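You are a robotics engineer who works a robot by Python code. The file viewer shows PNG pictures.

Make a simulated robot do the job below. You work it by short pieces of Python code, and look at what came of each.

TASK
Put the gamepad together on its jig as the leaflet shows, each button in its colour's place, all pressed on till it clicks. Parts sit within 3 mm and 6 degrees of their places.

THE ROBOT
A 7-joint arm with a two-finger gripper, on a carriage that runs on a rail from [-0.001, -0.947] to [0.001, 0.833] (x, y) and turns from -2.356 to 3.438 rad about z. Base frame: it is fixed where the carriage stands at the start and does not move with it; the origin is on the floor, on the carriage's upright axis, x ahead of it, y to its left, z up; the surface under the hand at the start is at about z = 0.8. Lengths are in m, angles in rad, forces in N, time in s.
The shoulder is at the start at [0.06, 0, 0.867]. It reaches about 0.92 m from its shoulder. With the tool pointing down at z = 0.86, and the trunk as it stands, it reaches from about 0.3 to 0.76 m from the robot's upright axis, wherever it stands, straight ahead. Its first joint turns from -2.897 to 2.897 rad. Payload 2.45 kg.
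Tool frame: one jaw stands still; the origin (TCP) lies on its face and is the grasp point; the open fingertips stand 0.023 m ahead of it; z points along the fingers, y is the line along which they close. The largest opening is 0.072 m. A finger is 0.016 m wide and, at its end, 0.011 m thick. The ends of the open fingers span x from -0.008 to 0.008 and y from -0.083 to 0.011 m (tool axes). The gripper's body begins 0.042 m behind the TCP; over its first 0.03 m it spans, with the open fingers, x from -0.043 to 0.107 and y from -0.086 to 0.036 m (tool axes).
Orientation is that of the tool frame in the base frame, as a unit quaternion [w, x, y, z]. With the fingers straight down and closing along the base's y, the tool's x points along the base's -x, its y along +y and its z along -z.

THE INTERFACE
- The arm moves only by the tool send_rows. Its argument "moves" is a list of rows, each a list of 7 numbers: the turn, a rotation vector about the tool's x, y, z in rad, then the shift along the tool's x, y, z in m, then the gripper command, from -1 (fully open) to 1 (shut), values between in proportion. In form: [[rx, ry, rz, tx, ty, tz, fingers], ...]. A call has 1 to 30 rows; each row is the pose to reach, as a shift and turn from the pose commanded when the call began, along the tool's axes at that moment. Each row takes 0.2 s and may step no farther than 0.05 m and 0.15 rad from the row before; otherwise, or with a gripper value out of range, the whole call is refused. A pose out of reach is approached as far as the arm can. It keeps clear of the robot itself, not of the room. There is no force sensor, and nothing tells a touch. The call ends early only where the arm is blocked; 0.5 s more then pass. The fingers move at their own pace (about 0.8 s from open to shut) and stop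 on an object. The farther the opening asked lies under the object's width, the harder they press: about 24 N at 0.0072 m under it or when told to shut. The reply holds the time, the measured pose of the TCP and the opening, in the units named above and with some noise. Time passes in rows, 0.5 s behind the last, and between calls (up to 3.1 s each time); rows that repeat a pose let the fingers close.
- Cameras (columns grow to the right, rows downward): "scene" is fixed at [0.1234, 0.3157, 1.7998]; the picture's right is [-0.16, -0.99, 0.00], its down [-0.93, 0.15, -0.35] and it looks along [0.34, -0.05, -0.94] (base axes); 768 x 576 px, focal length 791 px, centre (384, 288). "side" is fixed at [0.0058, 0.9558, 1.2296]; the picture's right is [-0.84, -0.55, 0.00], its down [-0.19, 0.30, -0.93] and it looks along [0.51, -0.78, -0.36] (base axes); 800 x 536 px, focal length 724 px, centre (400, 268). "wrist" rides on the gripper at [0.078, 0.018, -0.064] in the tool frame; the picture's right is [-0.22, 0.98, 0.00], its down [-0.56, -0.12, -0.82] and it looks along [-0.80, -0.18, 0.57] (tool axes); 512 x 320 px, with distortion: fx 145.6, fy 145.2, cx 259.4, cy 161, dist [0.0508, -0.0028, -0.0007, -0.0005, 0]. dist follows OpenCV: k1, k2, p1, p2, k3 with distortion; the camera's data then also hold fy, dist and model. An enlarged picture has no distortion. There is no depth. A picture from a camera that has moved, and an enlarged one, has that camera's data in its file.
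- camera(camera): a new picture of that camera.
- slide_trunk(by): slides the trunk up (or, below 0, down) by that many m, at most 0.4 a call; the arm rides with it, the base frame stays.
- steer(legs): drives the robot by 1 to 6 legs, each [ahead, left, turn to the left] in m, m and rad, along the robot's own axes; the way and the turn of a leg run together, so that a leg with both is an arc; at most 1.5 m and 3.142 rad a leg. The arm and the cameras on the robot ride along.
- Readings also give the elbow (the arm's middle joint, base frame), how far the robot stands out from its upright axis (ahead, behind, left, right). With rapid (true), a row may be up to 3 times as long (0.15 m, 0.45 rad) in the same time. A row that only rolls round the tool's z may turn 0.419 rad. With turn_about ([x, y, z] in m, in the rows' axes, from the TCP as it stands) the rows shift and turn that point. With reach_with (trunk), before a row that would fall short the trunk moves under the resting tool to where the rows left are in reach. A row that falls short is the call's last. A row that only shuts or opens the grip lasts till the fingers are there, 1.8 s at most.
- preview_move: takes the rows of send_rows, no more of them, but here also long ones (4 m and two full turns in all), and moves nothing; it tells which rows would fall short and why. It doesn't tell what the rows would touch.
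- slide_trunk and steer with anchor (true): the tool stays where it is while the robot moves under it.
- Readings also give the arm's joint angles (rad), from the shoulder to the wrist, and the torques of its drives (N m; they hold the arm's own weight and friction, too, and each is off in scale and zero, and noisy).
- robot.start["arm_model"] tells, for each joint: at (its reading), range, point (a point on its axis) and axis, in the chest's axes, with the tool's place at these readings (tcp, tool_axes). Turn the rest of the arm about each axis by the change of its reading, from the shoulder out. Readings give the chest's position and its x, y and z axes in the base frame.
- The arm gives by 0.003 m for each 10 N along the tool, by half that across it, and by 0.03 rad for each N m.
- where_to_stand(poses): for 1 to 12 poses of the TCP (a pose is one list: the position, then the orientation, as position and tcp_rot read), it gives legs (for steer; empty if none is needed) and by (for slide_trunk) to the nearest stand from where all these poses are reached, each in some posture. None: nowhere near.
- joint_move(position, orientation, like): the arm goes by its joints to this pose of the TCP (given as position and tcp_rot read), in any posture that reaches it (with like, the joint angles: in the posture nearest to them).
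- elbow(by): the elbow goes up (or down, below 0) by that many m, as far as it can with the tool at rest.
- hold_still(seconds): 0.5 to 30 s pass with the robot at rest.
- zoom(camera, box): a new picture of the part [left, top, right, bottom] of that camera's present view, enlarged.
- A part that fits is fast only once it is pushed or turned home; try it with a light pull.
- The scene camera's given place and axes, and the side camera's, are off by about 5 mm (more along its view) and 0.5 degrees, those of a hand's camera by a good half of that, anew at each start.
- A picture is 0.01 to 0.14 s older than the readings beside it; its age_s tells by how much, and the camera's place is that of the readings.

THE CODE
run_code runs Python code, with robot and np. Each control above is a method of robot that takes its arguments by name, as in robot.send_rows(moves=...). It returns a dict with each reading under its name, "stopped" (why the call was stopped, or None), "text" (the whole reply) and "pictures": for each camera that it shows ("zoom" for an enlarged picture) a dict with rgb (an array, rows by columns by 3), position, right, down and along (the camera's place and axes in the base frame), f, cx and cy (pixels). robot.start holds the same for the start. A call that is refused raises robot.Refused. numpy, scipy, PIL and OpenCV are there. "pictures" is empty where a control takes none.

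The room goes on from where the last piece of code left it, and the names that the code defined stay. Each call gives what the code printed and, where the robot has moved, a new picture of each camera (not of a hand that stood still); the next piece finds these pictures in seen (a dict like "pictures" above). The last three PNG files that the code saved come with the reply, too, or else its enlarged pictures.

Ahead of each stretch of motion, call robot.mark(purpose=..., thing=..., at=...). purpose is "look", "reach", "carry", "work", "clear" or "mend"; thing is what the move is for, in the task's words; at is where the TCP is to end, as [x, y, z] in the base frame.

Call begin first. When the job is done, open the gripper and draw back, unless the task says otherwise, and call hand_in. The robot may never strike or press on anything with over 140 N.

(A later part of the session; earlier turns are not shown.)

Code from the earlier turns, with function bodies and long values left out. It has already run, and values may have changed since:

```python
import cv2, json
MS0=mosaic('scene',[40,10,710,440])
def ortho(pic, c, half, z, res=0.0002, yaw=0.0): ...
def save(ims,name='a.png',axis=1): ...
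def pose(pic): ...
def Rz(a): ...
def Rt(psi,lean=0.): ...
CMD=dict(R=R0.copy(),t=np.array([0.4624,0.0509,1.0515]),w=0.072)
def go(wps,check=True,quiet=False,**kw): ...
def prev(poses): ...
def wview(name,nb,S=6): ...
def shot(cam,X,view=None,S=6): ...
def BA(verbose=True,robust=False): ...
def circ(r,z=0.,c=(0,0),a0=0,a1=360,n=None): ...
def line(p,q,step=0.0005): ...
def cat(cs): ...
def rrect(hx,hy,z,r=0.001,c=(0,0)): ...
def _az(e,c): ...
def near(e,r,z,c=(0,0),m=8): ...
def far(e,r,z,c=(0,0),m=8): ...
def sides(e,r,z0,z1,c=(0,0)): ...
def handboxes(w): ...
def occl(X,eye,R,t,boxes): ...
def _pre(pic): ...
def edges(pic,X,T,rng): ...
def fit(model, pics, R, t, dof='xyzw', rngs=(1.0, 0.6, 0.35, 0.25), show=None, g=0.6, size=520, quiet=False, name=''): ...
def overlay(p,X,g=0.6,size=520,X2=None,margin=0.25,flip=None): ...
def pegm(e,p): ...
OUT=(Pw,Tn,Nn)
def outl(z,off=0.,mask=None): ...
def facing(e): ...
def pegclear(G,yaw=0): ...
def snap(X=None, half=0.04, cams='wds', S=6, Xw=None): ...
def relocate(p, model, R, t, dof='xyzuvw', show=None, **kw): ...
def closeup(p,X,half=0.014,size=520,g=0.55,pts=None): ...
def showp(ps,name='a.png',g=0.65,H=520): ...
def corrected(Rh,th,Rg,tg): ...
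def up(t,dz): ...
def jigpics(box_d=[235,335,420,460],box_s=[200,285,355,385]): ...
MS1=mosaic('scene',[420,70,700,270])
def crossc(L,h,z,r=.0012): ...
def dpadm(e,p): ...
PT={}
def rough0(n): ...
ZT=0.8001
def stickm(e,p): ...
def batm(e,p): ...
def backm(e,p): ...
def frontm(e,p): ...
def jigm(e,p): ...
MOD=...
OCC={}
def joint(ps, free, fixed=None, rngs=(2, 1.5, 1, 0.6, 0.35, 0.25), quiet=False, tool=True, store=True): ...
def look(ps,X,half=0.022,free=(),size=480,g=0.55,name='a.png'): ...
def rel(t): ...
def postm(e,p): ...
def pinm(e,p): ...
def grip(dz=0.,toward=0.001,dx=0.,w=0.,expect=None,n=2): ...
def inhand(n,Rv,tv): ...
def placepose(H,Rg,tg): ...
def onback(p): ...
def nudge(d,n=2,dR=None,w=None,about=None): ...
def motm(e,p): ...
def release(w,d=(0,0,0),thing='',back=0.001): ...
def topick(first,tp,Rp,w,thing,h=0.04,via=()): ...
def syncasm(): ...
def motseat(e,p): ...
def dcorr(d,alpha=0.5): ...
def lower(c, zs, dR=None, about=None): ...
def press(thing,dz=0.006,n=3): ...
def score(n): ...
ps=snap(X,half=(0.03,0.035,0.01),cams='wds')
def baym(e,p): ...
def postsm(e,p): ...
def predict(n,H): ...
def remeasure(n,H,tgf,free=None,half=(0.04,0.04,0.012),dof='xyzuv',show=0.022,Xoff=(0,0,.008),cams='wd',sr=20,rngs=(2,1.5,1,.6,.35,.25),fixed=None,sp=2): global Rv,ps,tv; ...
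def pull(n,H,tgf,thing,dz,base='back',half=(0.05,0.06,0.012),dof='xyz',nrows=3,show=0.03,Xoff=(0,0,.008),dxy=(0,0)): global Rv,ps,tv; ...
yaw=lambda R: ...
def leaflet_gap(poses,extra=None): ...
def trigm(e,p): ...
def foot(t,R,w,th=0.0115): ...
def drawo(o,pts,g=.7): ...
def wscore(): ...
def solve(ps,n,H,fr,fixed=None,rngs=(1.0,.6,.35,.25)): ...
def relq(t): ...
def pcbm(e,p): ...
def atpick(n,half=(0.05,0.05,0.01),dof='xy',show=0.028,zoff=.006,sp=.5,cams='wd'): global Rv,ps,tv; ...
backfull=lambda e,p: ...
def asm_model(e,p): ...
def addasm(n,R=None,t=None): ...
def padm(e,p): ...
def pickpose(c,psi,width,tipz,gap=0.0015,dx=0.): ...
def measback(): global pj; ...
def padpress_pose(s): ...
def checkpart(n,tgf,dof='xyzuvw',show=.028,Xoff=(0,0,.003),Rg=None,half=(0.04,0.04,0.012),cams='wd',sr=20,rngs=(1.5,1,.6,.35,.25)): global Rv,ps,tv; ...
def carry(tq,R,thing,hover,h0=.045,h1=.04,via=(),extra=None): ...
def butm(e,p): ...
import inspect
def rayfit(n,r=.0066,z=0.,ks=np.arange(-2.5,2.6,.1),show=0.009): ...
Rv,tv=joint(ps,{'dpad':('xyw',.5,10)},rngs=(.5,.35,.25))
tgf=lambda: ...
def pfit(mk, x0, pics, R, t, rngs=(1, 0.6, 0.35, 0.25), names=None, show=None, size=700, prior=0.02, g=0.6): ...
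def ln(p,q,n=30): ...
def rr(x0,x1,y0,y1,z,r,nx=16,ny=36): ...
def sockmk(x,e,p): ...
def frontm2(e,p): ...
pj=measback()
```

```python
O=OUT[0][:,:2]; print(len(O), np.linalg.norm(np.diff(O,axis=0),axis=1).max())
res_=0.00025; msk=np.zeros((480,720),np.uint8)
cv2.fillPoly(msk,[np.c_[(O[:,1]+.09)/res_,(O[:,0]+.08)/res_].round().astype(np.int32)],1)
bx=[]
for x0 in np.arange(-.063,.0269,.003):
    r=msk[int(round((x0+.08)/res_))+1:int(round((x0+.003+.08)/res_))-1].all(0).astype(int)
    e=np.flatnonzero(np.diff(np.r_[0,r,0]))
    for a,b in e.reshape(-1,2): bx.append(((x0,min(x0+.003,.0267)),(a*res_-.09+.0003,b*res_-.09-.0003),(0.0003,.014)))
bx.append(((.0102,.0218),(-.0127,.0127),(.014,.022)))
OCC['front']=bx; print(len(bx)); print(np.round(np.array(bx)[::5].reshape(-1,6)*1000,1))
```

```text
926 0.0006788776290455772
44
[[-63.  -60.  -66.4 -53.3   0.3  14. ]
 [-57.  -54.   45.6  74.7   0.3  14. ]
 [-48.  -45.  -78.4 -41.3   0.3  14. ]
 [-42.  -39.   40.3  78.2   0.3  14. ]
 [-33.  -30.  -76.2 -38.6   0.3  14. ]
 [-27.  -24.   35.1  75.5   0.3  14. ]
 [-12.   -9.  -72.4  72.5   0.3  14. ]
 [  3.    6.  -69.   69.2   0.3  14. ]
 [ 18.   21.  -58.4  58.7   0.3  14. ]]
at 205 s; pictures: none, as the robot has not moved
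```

```python
grip(dz=0.0010,toward=0.0032,dx=0.0005,expect=0.052)
n='front'; FZ=0.0088
H=(Rt(90).T,np.array([0.4,-24.7,26.5])/1000)
tgf=lambda:onback((0,0,FZ))
tq,R=placepose(H,Rz(yaw(PT['back'][0])),tgf())
extra=np.vstack([OUT[0][::10]+[0,0,z] for z in(0,.0143)])@H[0].T+H[1]
carry(tq,R,'front shell',0.0095,h0=.06,h1=.05,via=[(np.array([0.46,0.17,0.897]),None,None)],extra=extra)
d,H=remeasure(n,H,tgf,dof='xyzuvw',half=(0.06,0.08,0.014),show=0.06,Xoff=(-.01,0,.012),rngs=(2,1.5,1,.6,.35,.25))
print((tv-CMD['t'])*1000)
```

```text
t 205.6 rows 3 cmd [550.3  76.3 831.7] read-cmd [ 0.7  0.3 -0.6] cam-cmd [-1.1  1.9 -0.1] rot [-1.4 -1.4  0. ] [-3.1 -0.3  2.8] w 0.0506
   q [ 0.136  0.538  0.405  1.803 -0.539  1.    -1.443] tau [ -0.61 -18.58   2.2   -4.45  -0.12  -0.21   0.13] chest [-0.0002 -0.0005  0.8664]
t 209.8 rows 20 cmd [446.5 413.  852.9] read-cmd [ 0.6  0.3 -0.1] cam-cmd [ 0.4  0.4 -1.5] rot [-1.4 -1.4  2.9] [-3.5 -0.2  4.6] w 0.0506
   q [-0.529  0.674  0.466  1.494 -0.672  1.241 -0.845] tau [ -0.4  -21.43   3.08  -4.82  -0.08  -0.14   0.09] chest [-0.0002 -0.0005  0.8664]
front [471.01 413.37 825.23] ypr [-0.08  0.17 -0.03] sd [0.04 0.05 0.04 0.42 0.71 0.59] ['w:1241/1460', 'd:1211/1273']
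back [470.79 412.96 808.16] ypr [-0.29  0.07  0.02] sd [0.04 0.05 0.87] ['w:283/394', 'd:470/768']
tool [446.79 413.87 852.14] -cmd [ 0.3   0.9  -0.72] -cam [-0.09  0.46  0.81] rot-cmd [-2.3  1.8  4.6] sd [0.05 0.05 0.03] {'jig': ['w:423/465']}
OFF [0.21 0.41 8.26] inhand [  0.47 -24.27  26.87]
[ 0.3041  0.8988 -0.7222]
at 210 s; pictures: scene, wrist, side, a.png
```

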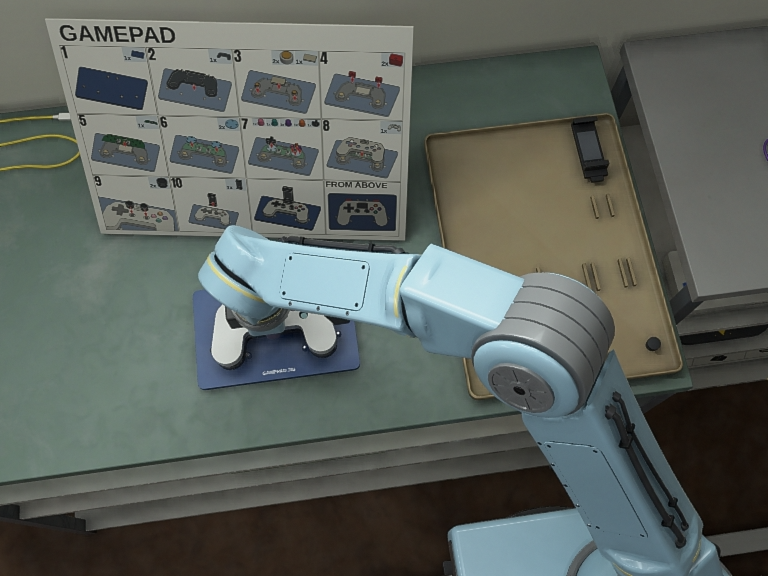

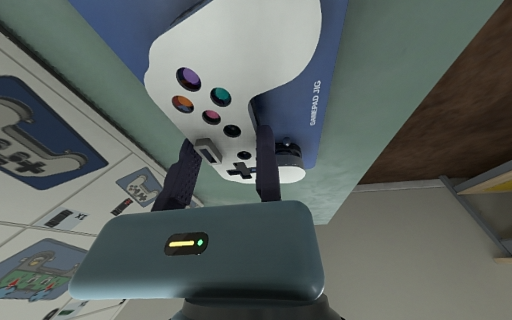

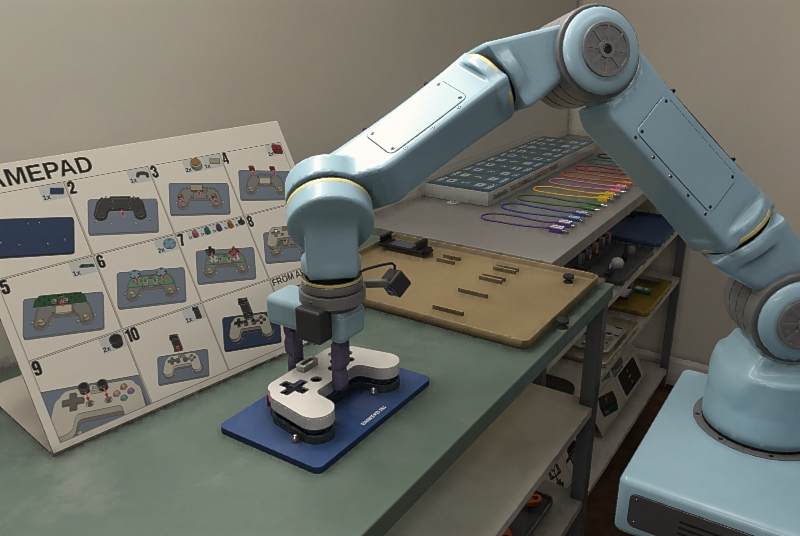

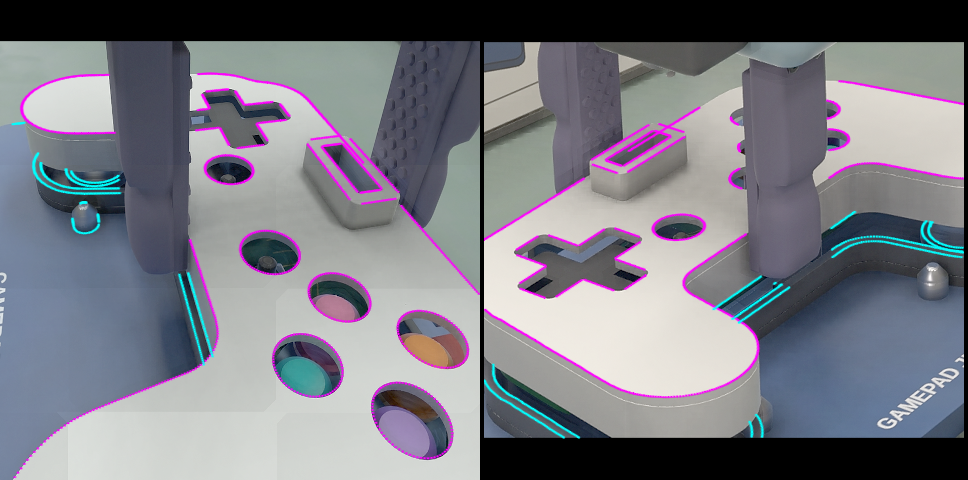

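```python
c=dcorr(d,0.4); print(c*1000)
lower(c,[-1.0,-2.8,-5.0])
d,H=remeasure(n,H,tgf,dof='xyzuvw',half=(0.06,0.08,0.014),show=0.06,Xoff=(-.01,0,.012))
print((tv-CMD['t'])*1000)
```

```text
[ 0.0467 -0.2345 -8.5934]
t 210.7 rows 3 cmd [446.5 412.7 847.9] read-cmd [ 0.1 -0.5 -0.1] cam-cmd [-0.  -0.1  0. ] rot [-1.4 -1.4  7.1] [-1.4 -0.1  7. ] w 0.0506
   q [-0.529  0.675  0.466  1.504 -0.67   1.225 -0.838] tau [ -0.13 -21.67   3.2   -4.64   0.04  -0.18   0.1 ] chest [-0.0001 -0.0005  0.8664]
front [470.57 412.38 820.89] ypr [-0.06  0.16 -0.02] sd [0.04 0.05 0.03 0.42 0.72 0.58] ['w:1254/1460', 'd:1189/1264']
back [470.79 412.93 808.16] ypr [-0.11  0.07  0.02] sd [0.04 0.05 0.72] ['w:478/638', 'd:567/874']
tool [446.36 412.86 847.85] -cmd [-0.17  0.12 -0.01] -cam [-0.12  0.18 -0.04] rot-cmd [-3.   3.3  6.1] sd [0.04 0.05 0.03] {'jig': ['w:609/632']}
OFF [-0.24 -0.54  3.93] inhand [  0.47 -24.29  26.88]
[-0.1693  0.1248 -0.0108]
at 211 s; pictures: scene, wrist, side, a.png
```

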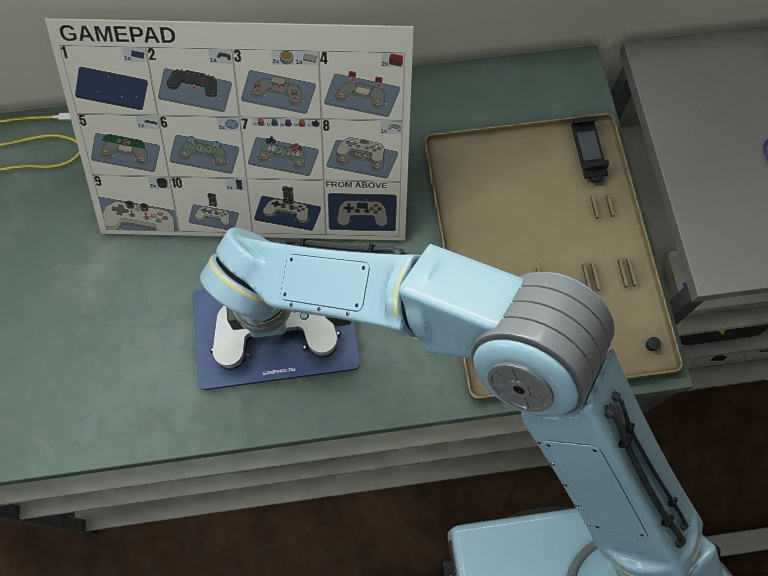

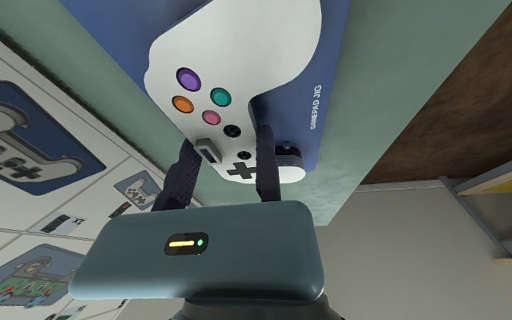

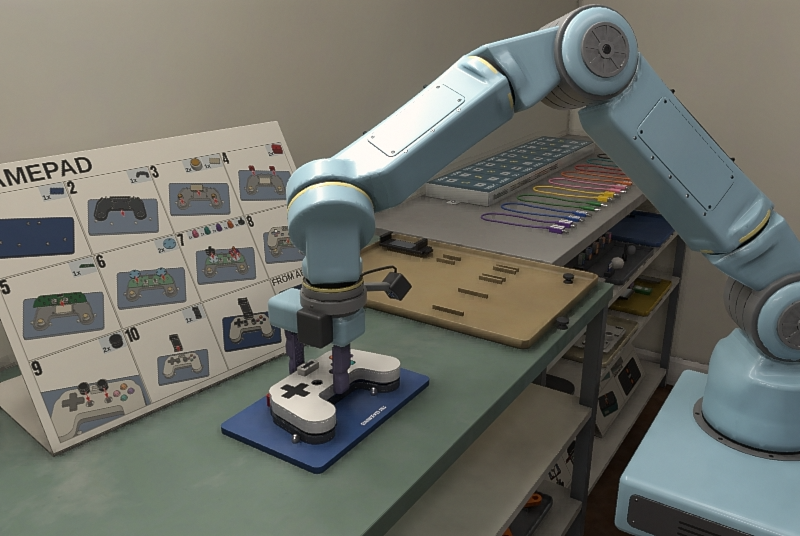

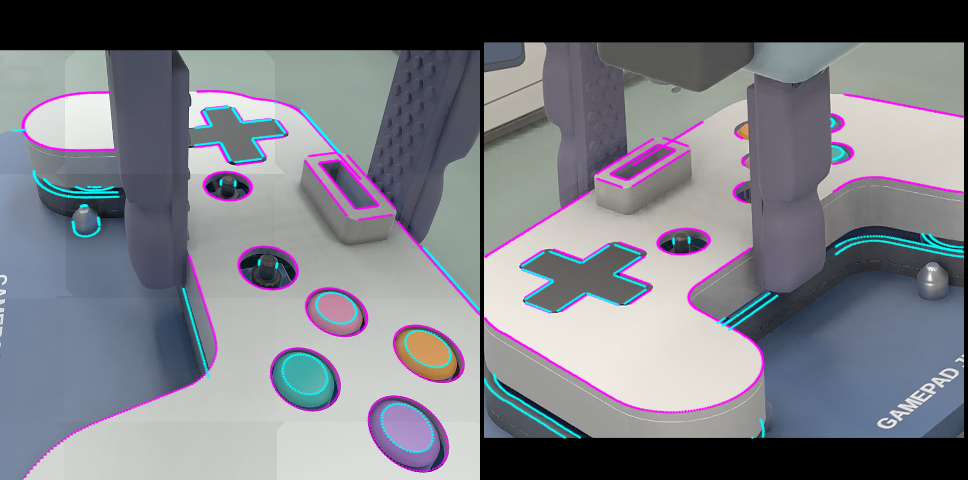

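```python
lower([0.0002,0.0004],[-1.5,-4.0])
d,H=remeasure(n,H,tgf,dof='xyzuvw',half=(0.06,0.08,0.014),show=0.06,Xoff=(-.01,0,.012))
print((tv-CMD['t'])*1000)
```

```text
t 211.4 rows 2 cmd [446.7 413.1 843.9] read-cmd [-0.4 -0.2  1.2] cam-cmd [-0.4 -0.   1.2] rot [-1.4 -1.4  7.1] [-1.6 -4.1  4.7] w 0.0506
   q [-0.531  0.681  0.463  1.504 -0.672  1.216 -0.831] tau [ -0.89 -19.52   2.59  -4.47  -0.13  -0.17   0.05] chest [-0.0003 -0.0006  0.8665]
front [470.76 413.28 818.23] ypr [-0.06  0.    0.02] sd [0.04 0.05 0.03 0.43 0.72 0.59] ['w:1144/1460', 'd:1080/1261']
back [470.78 412.91 808.16] ypr [-0.2   0.07  0.02] sd [0.04 0.05 0.84] ['w:602/691', 'd:380/683']
tool [446.46 413.73 845.09] -cmd [-0.27  0.6   1.23] -cam [0.14 0.6  0.04] rot-cmd [-1.5 -0.7  5.6] sd [0.04 0.05 0.03] {'jig': ['w:653/673']}
OFF [-0.03  0.38  1.27] inhand [  0.48 -24.28  26.88]
[-0.2727  0.6013  1.2299]
at 211 s; pictures: scene, wrist, side, a.png
```

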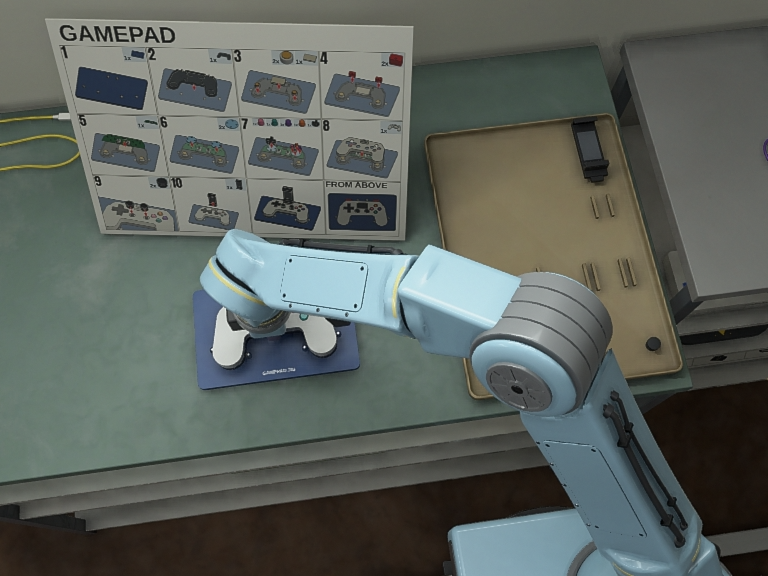

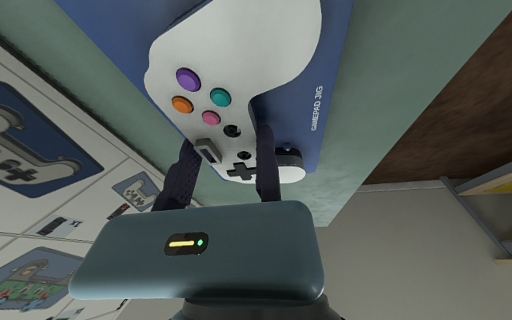

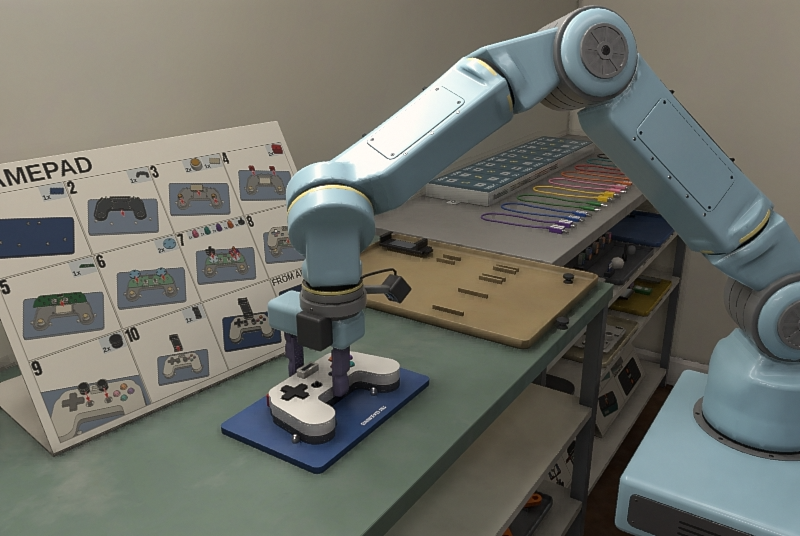

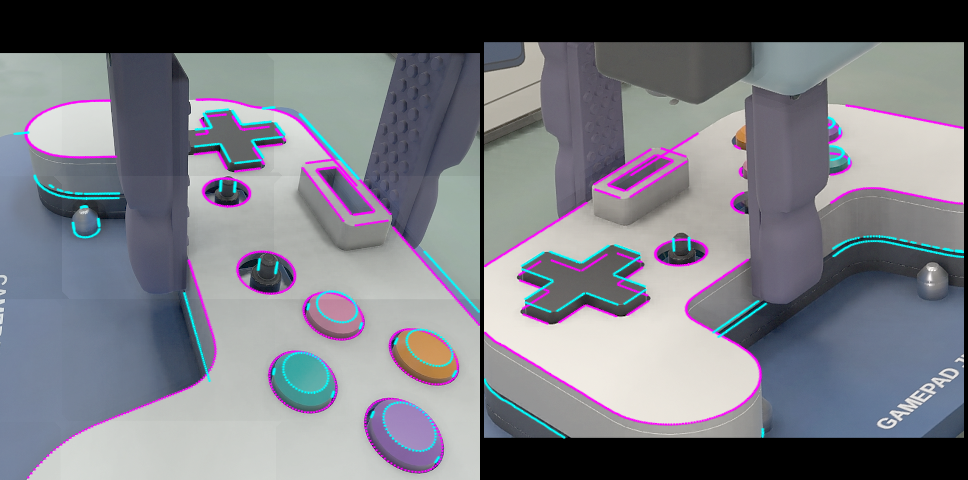

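```python
robot.mark(purpose='work',thing='front shell',at=list(up(CMD['t'],-.007)))
nudge([0,-0.0002,-0.0070],n=3)
d,H=remeasure(n,H,tgf,dof='xyzuvw',half=(0.06,0.08,0.014),show=0.06,Xoff=(-.01,0,.012))
print((tv-CMD['t'])*1000)
```

```text
t 212.3 rows 3 cmd [446.7 412.9 836.9] read-cmd [ 0.4 -0.9  6.4] cam-cmd [-0.9 -0.2  6.9] rot [-1.4 -4.2  5.7] [-3.5 -3.7  4.5] w 0.0513
   q [-0.532  0.681  0.463  1.51  -0.672  1.21  -0.826] tau [ -1.17 -13.98   1.52  -0.97   0.32   0.43   0.12] chest [-0.0005 -0.0007  0.8666]
front [470.63 413.11 817.22] ypr [-0.08 -0.    0.  ] sd [0.04 0.05 0.03 0.43 0.72 0.59] ['w:1136/1462', 'd:1077/1257']
back [470.72 413.13 808.16] ypr [-0.23  0.07  0.02] sd [0.04 0.05 0.86] ['w:644/725', 'd:328/586']
tool [446.25 413.59 844.01] -cmd [-0.48  0.66  7.14] -cam [0.44 0.89 0.21] rot-cmd [-1.9 -1.9  5.4] sd [0.04 0.05 0.03] {'jig': ['w:660/684']}
OFF [-0.1  -0.01  0.26] inhand [  0.49 -24.32  26.83]
[-0.4807  0.6601  7.1449]
at 212 s; pictures: scene, wrist, side, a.png
```

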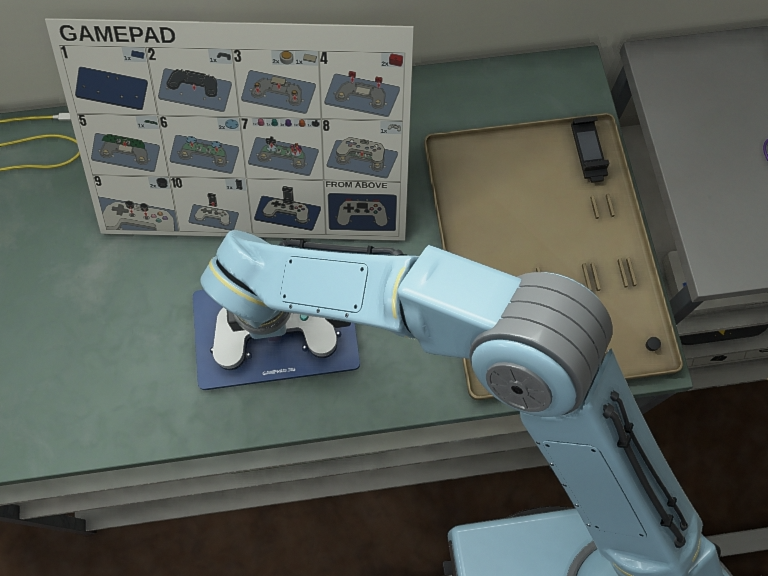

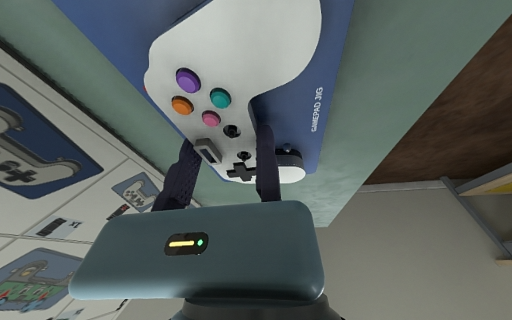

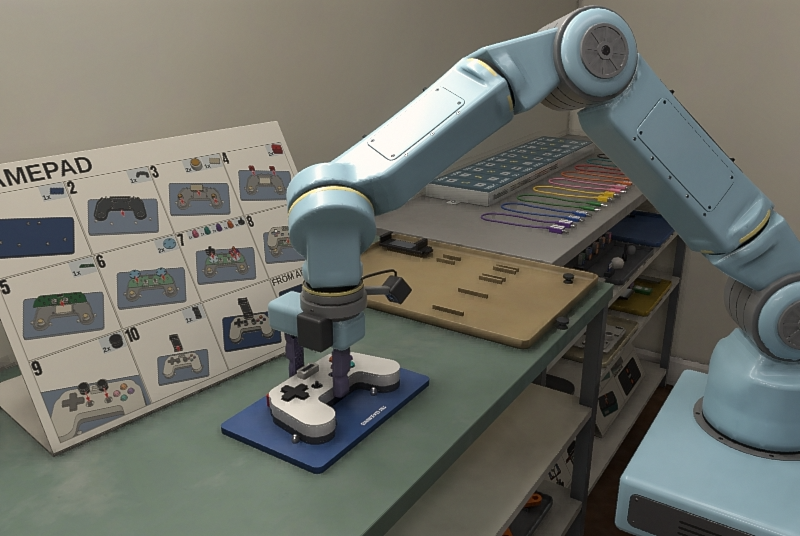

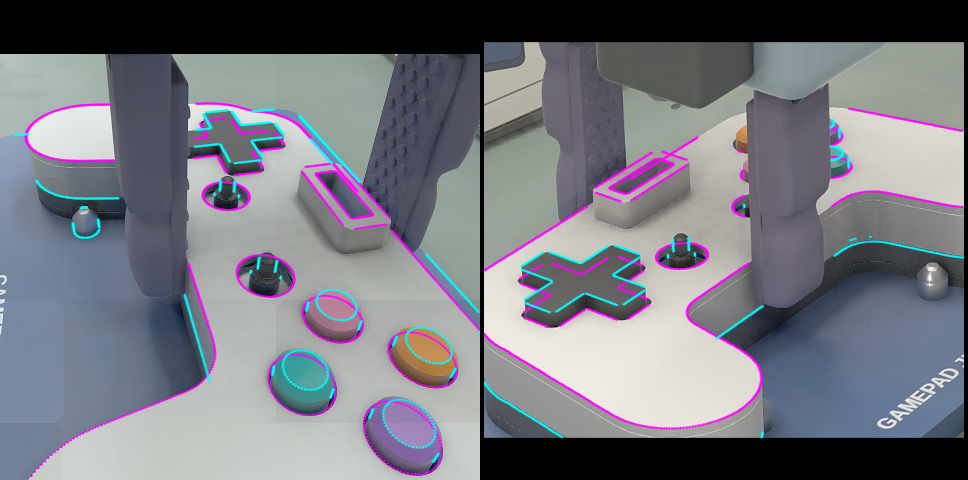

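```python
ps_before=ps
FZ=0.00905
pull(n,H,tgf,'front shell',(tv[2]-CMD['t'][2])+0.0026,half=(0.06,0.08,0.014),dof='xyzuvw',show=0.06,Xoff=(-.01,0,.012))
X=onback((-.03,.04,.012))
save([closeup(ps_before[1],X,0.04,900,0.55),closeup(ps[1],X,0.04,900,0.55)],'a.png')
```

```text
t 213.2 rows 3 cmd [446.7 412.9 846.6] read-cmd [-0.1  0.2 -2.7] cam-cmd [ 0.3  0.3 -2.1] rot [-1.4  4.2  4.3] [-3.5  1.   5.2] w 0.0509
   q [-0.531  0.679  0.464  1.504 -0.668  1.222 -0.834] tau [ -0.24 -22.5    3.45  -5.24  -0.08  -0.08   0.07] chest [-0.0002 -0.0005  0.8662]
front [470.63 412.86 818.32] ypr [-0.09  0.42 -0.09] sd [0.04 0.06 0.04 0.44 0.73 0.61] ['w:1112/1460', 'd:1082/1259']
back [470.27 412.75 809.42] ypr [-0.2   0.88 -0.12] sd [0.06 0.07 0.06 1.06 1.61 1.07] ['w:616/688', 'd:388/586']
tool [446.47 413.37 845.2 ] -cmd [-0.26  0.44 -1.41] -cam [-0.59  0.15  0.69] rot-cmd [-3.3  3.8  5.5] sd [0.05 0.06 0.03] {'jig': ['w:625/683']}
hand rose 1.19 part rose 1.09 part-seat before [-0.1  -0.01  0.01] after [ 0.22  0.1  -0.15]
at 213 s; pictures: scene, wrist, side, a.png
```

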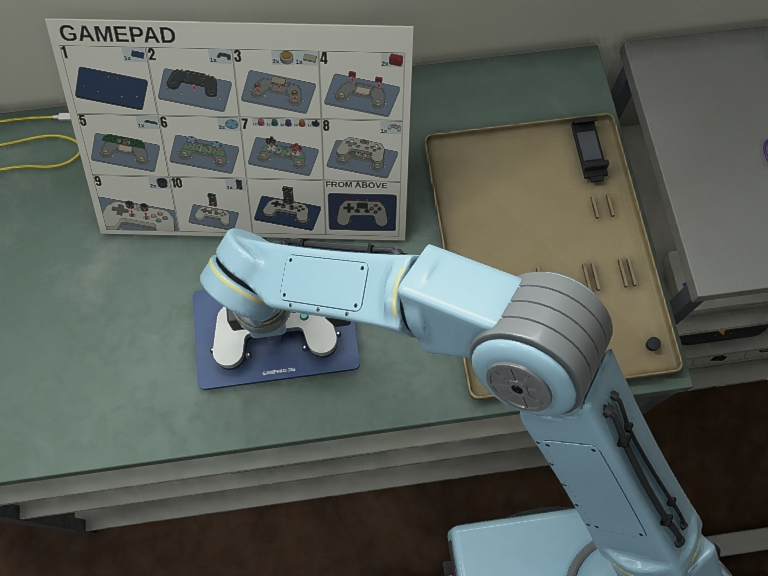

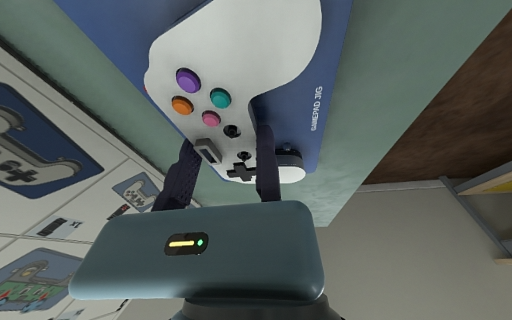

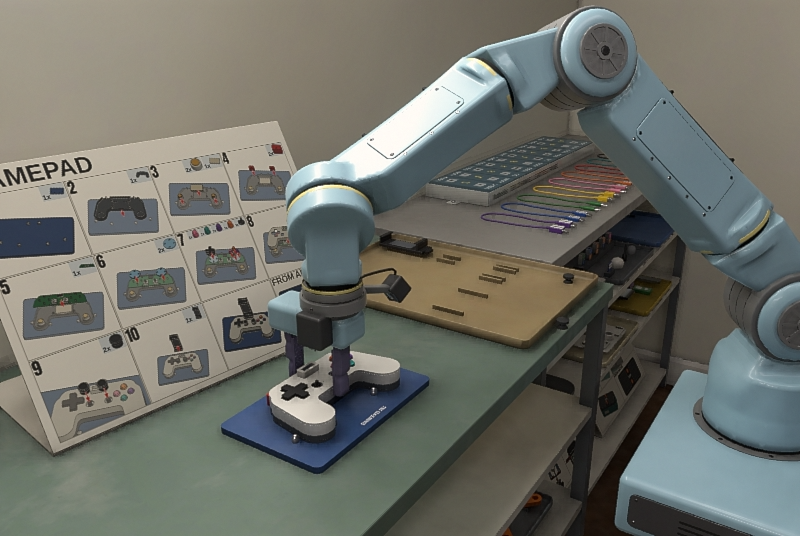

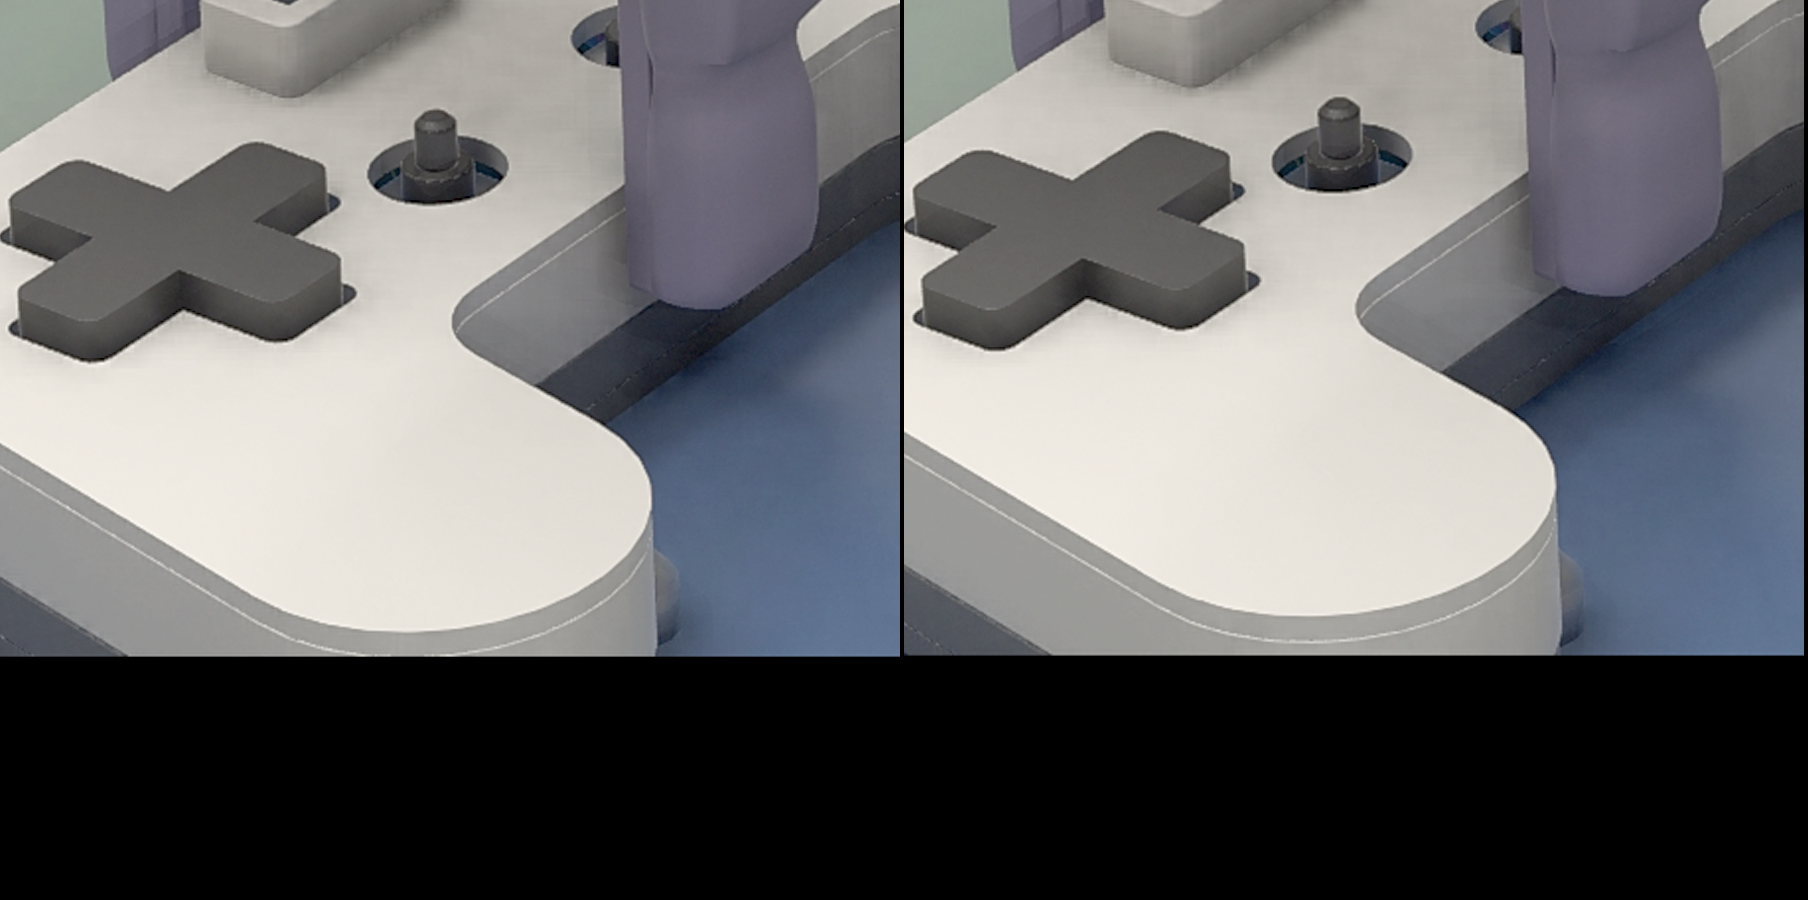

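```python
addasm('front',np.eye(3),(0,0,FZ)); syncasm()
ims=[]; SP={}
for n_ in('s2','s1'):
    X=PT[n_][1]; pp=[shot('scene',X),shot('side',X)]; SP[n_]=pp
    PT[n_]=fit(MOD[n_],pp,*PT[n_],dof='xyz',name=n_)
    row=[]
    for p in pp:
        P,T=MOD[n_](pose(p)[1]-PT[n_][1],p); row.append(closeup(p,up(X,.006),0.03,480,0.55,pts=[P+PT[n_][1]]))
    ims+=row
save(ims,'a.png')
```

```text
s2 t [315.1   79.43 800.13] ypr [0. 0. 0.] n [46, 193] med 0.065 inl 0.82 sd [0.07 0.12 0.08]
s1 t [365.83 -74.13 804.27] ypr [0. 0. 0.] n [206, 185] med 0.051 inl 0.89 sd [0.04 0.06 0.06]
at 213 s; pictures: a.png
```

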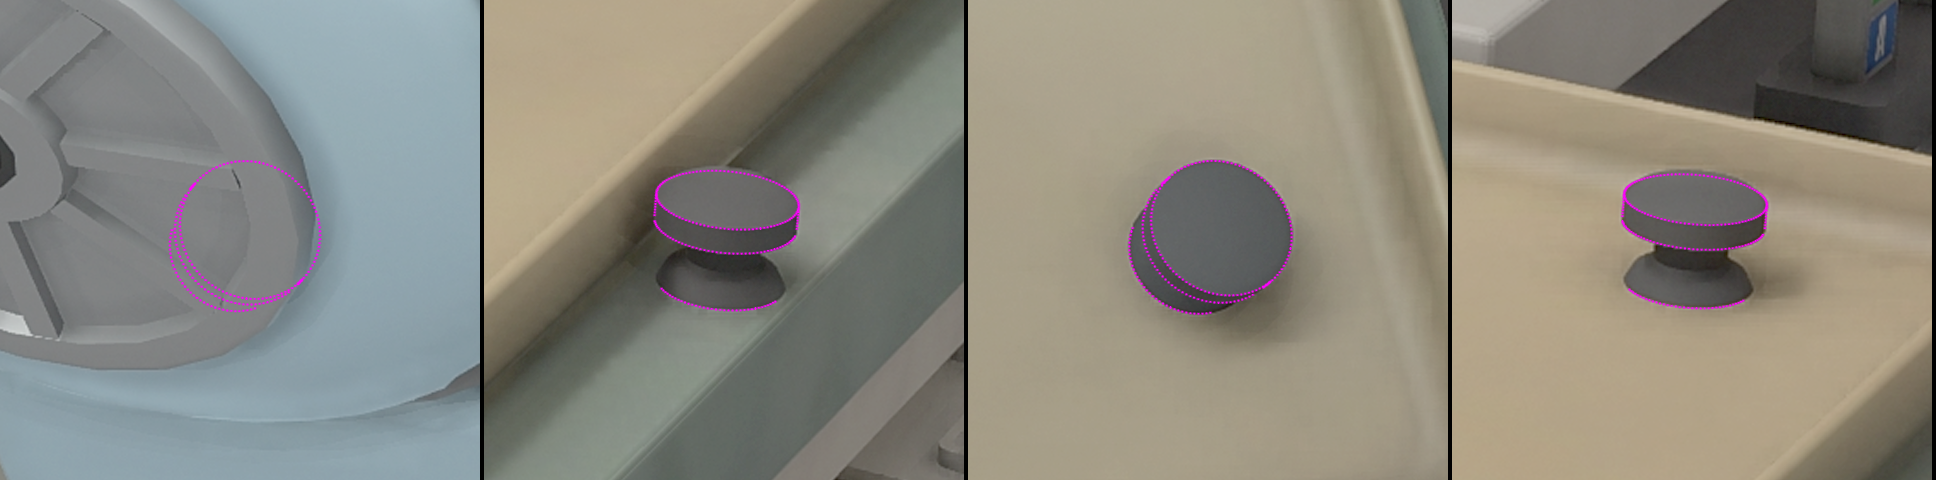

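```python
PT['s2']=(np.eye(3),np.array([315.03,79.64,800.22])/1000)
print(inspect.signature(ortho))
ims=[]
X=PT['s2'][1]
for p in (MS1,SP['s2'][1]):
    L=[ln((x,0.05,z),(x,0.11,z),80)[0] for x,z in((.3245,.816),(.3245,.8135),(.3245,.8002))]
    ims.append(closeup(p,up(X,.008),0.03,900,0.55,pts=L))
save(ims,'a.png')
```

```text
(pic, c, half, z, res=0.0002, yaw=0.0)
at 213 s; pictures: a.png
```

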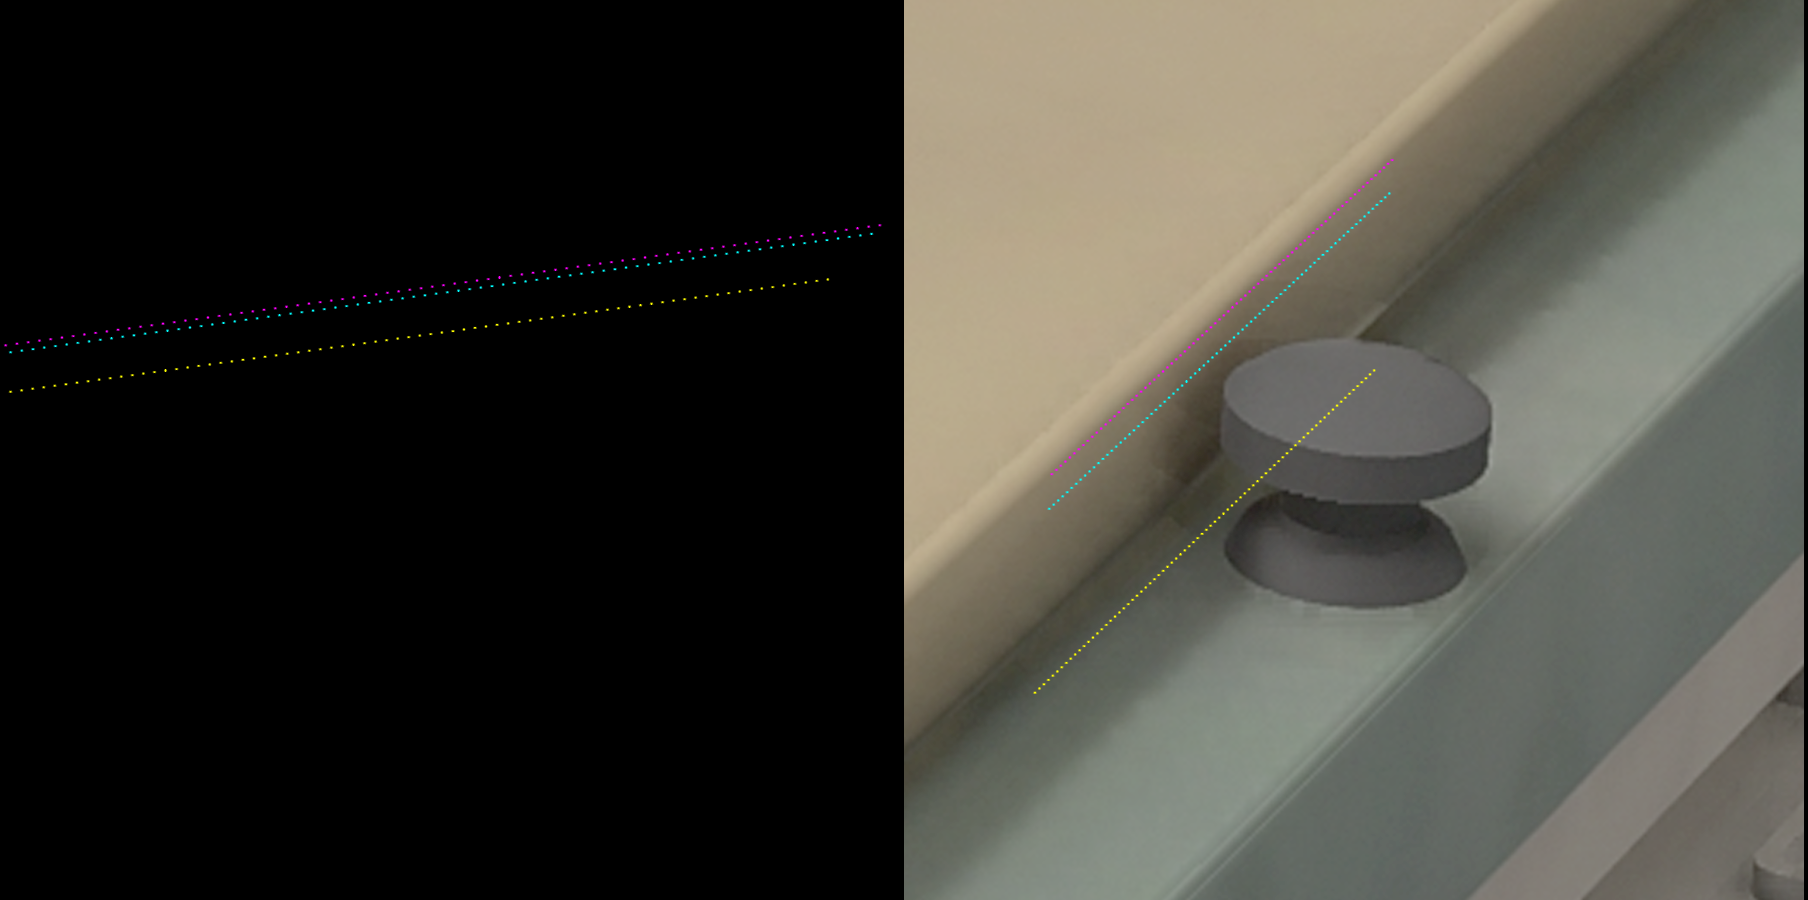

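```python
L=[ln((x,0.05,z),(x,0.11,z),80)[0] for x,z in((.3245,.816),(.3245,.8135),(.3245,.8002))]
save([closeup(MS0,up(X,.008),0.03,900,0.55,pts=L),closeup(MS0,up(X,.008),0.03,900,0.55)],'a.png')
```

```text
at 213 s; pictures: a.png
```

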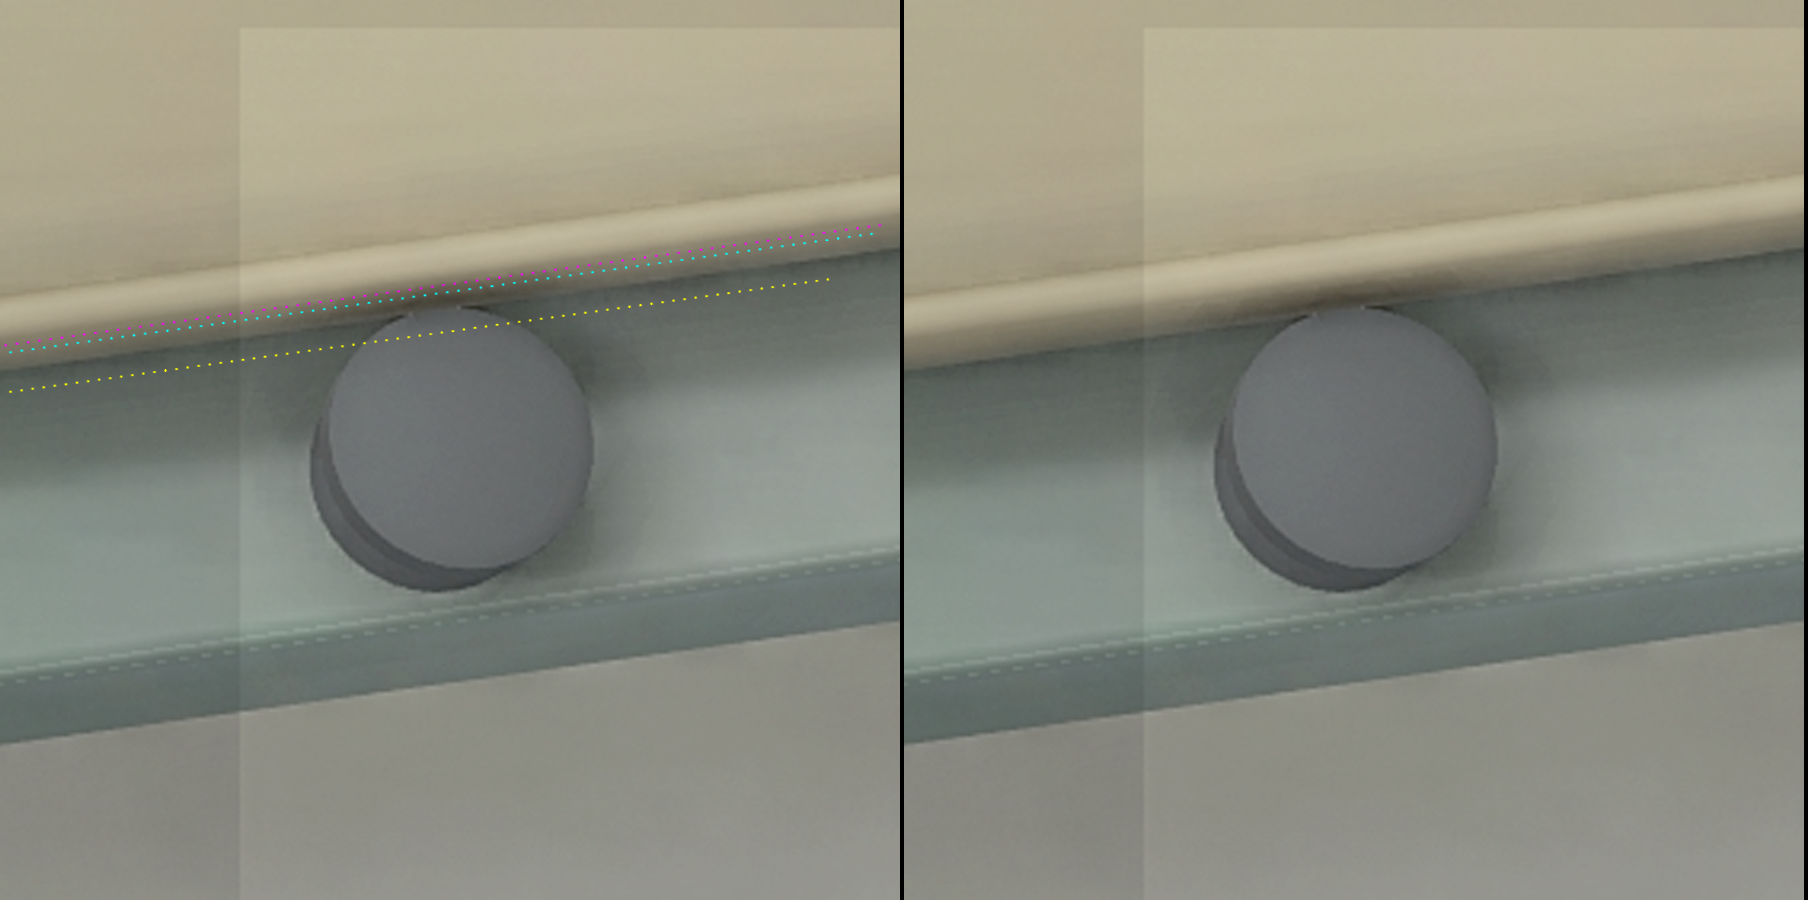

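```python
tp,Rp=pickpose(PT['s2'][1],0,0.0174,ZT+0.0055,gap=.0022,dx=0.0030)
print(tp)
t0=CMD['t']
pp=[(up(t0,.045),CMD['R'],0.056),(up(tp,0.055),Rp,0.023),(tp,Rp,0.023)]
print(prev(pp))
```

```text
[0.3118 0.0898 0.8286]
every row is in reach
at 213 s; pictures: scene, wrist, side
```

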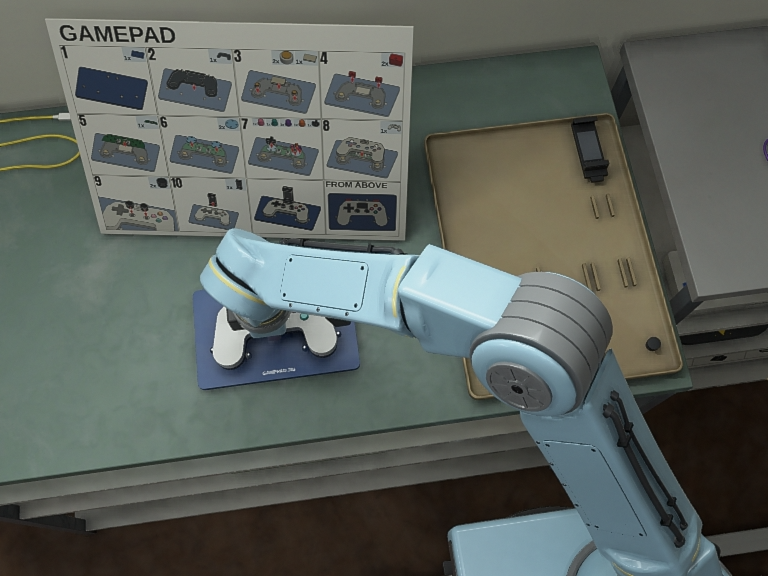

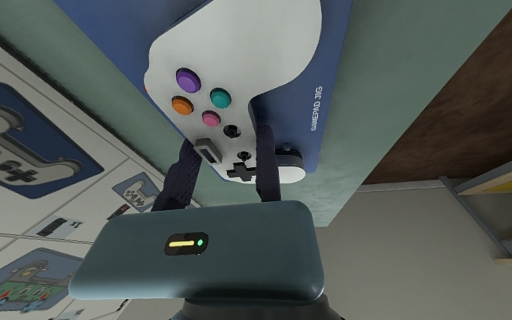

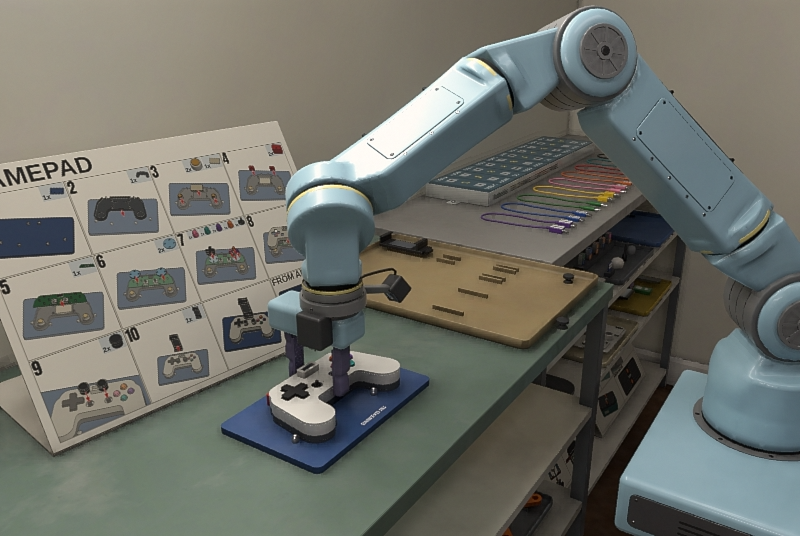

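```python
first=release(0.0565,d=(0,0,-0.0026),thing='front shell')
first[-1]=(first[-1][0]+[0,0,.010],None,None)
topick(first,tp,Rp,0.023,'stick cap',h=0.055)
measback()
atpick('s2',half=(0.03,0.03,0.01))
```

```text
t 218.5 rows 22 cmd [311.8  89.8 828.6] read-cmd [ 0.4 -0.1 -1.8] cam-cmd [ 0.5  1.8 -2.4] rot [0. 2. 4.] [ 2.6 -0.4  2.9] w 0.0229
   q [-0.202  0.079  0.15   2.531 -0.182  0.618  0.209] tau [-0.77 -7.43  0.26 -3.1  -0.04 -0.05  0.12] chest [-0.0002 -0.0005  0.8664]
back t [470.79 413.02 808.19] ypr [-0.24 -0.02 -0.03] n [2270, 2611] med 0.046 inl 0.88 sd [0.02 0.02 0.02 0.27 0.44 0.3 ]
tool [312.79  90.91 826.6 ] -cmd [ 0.96  1.07 -2.  ] -cam [ 0.42 -0.69  0.41] rot-cmd [ 2.6 -0.4  3. ] sd [0.35 0.16 0.36] {'s2': ['w:174/182']}
s2 [314.94  79.59 800.22] ypr [0. 0. 0.] sd [0.14 0.29] ['w:175/182', 'd:35/48']
tool [312.75  90.84 826.55] -cmd [ 0.92  1.   -2.05] -cam [ 0.37 -0.75  0.37] rot-cmd [ 2.6 -0.4  3. ] sd [0.37 0.32 0.36] {}
inhand [ -2.15 -11.32  26.3 ] tip above base 3.33
at 218 s; pictures: scene, wrist, side, a.png
```

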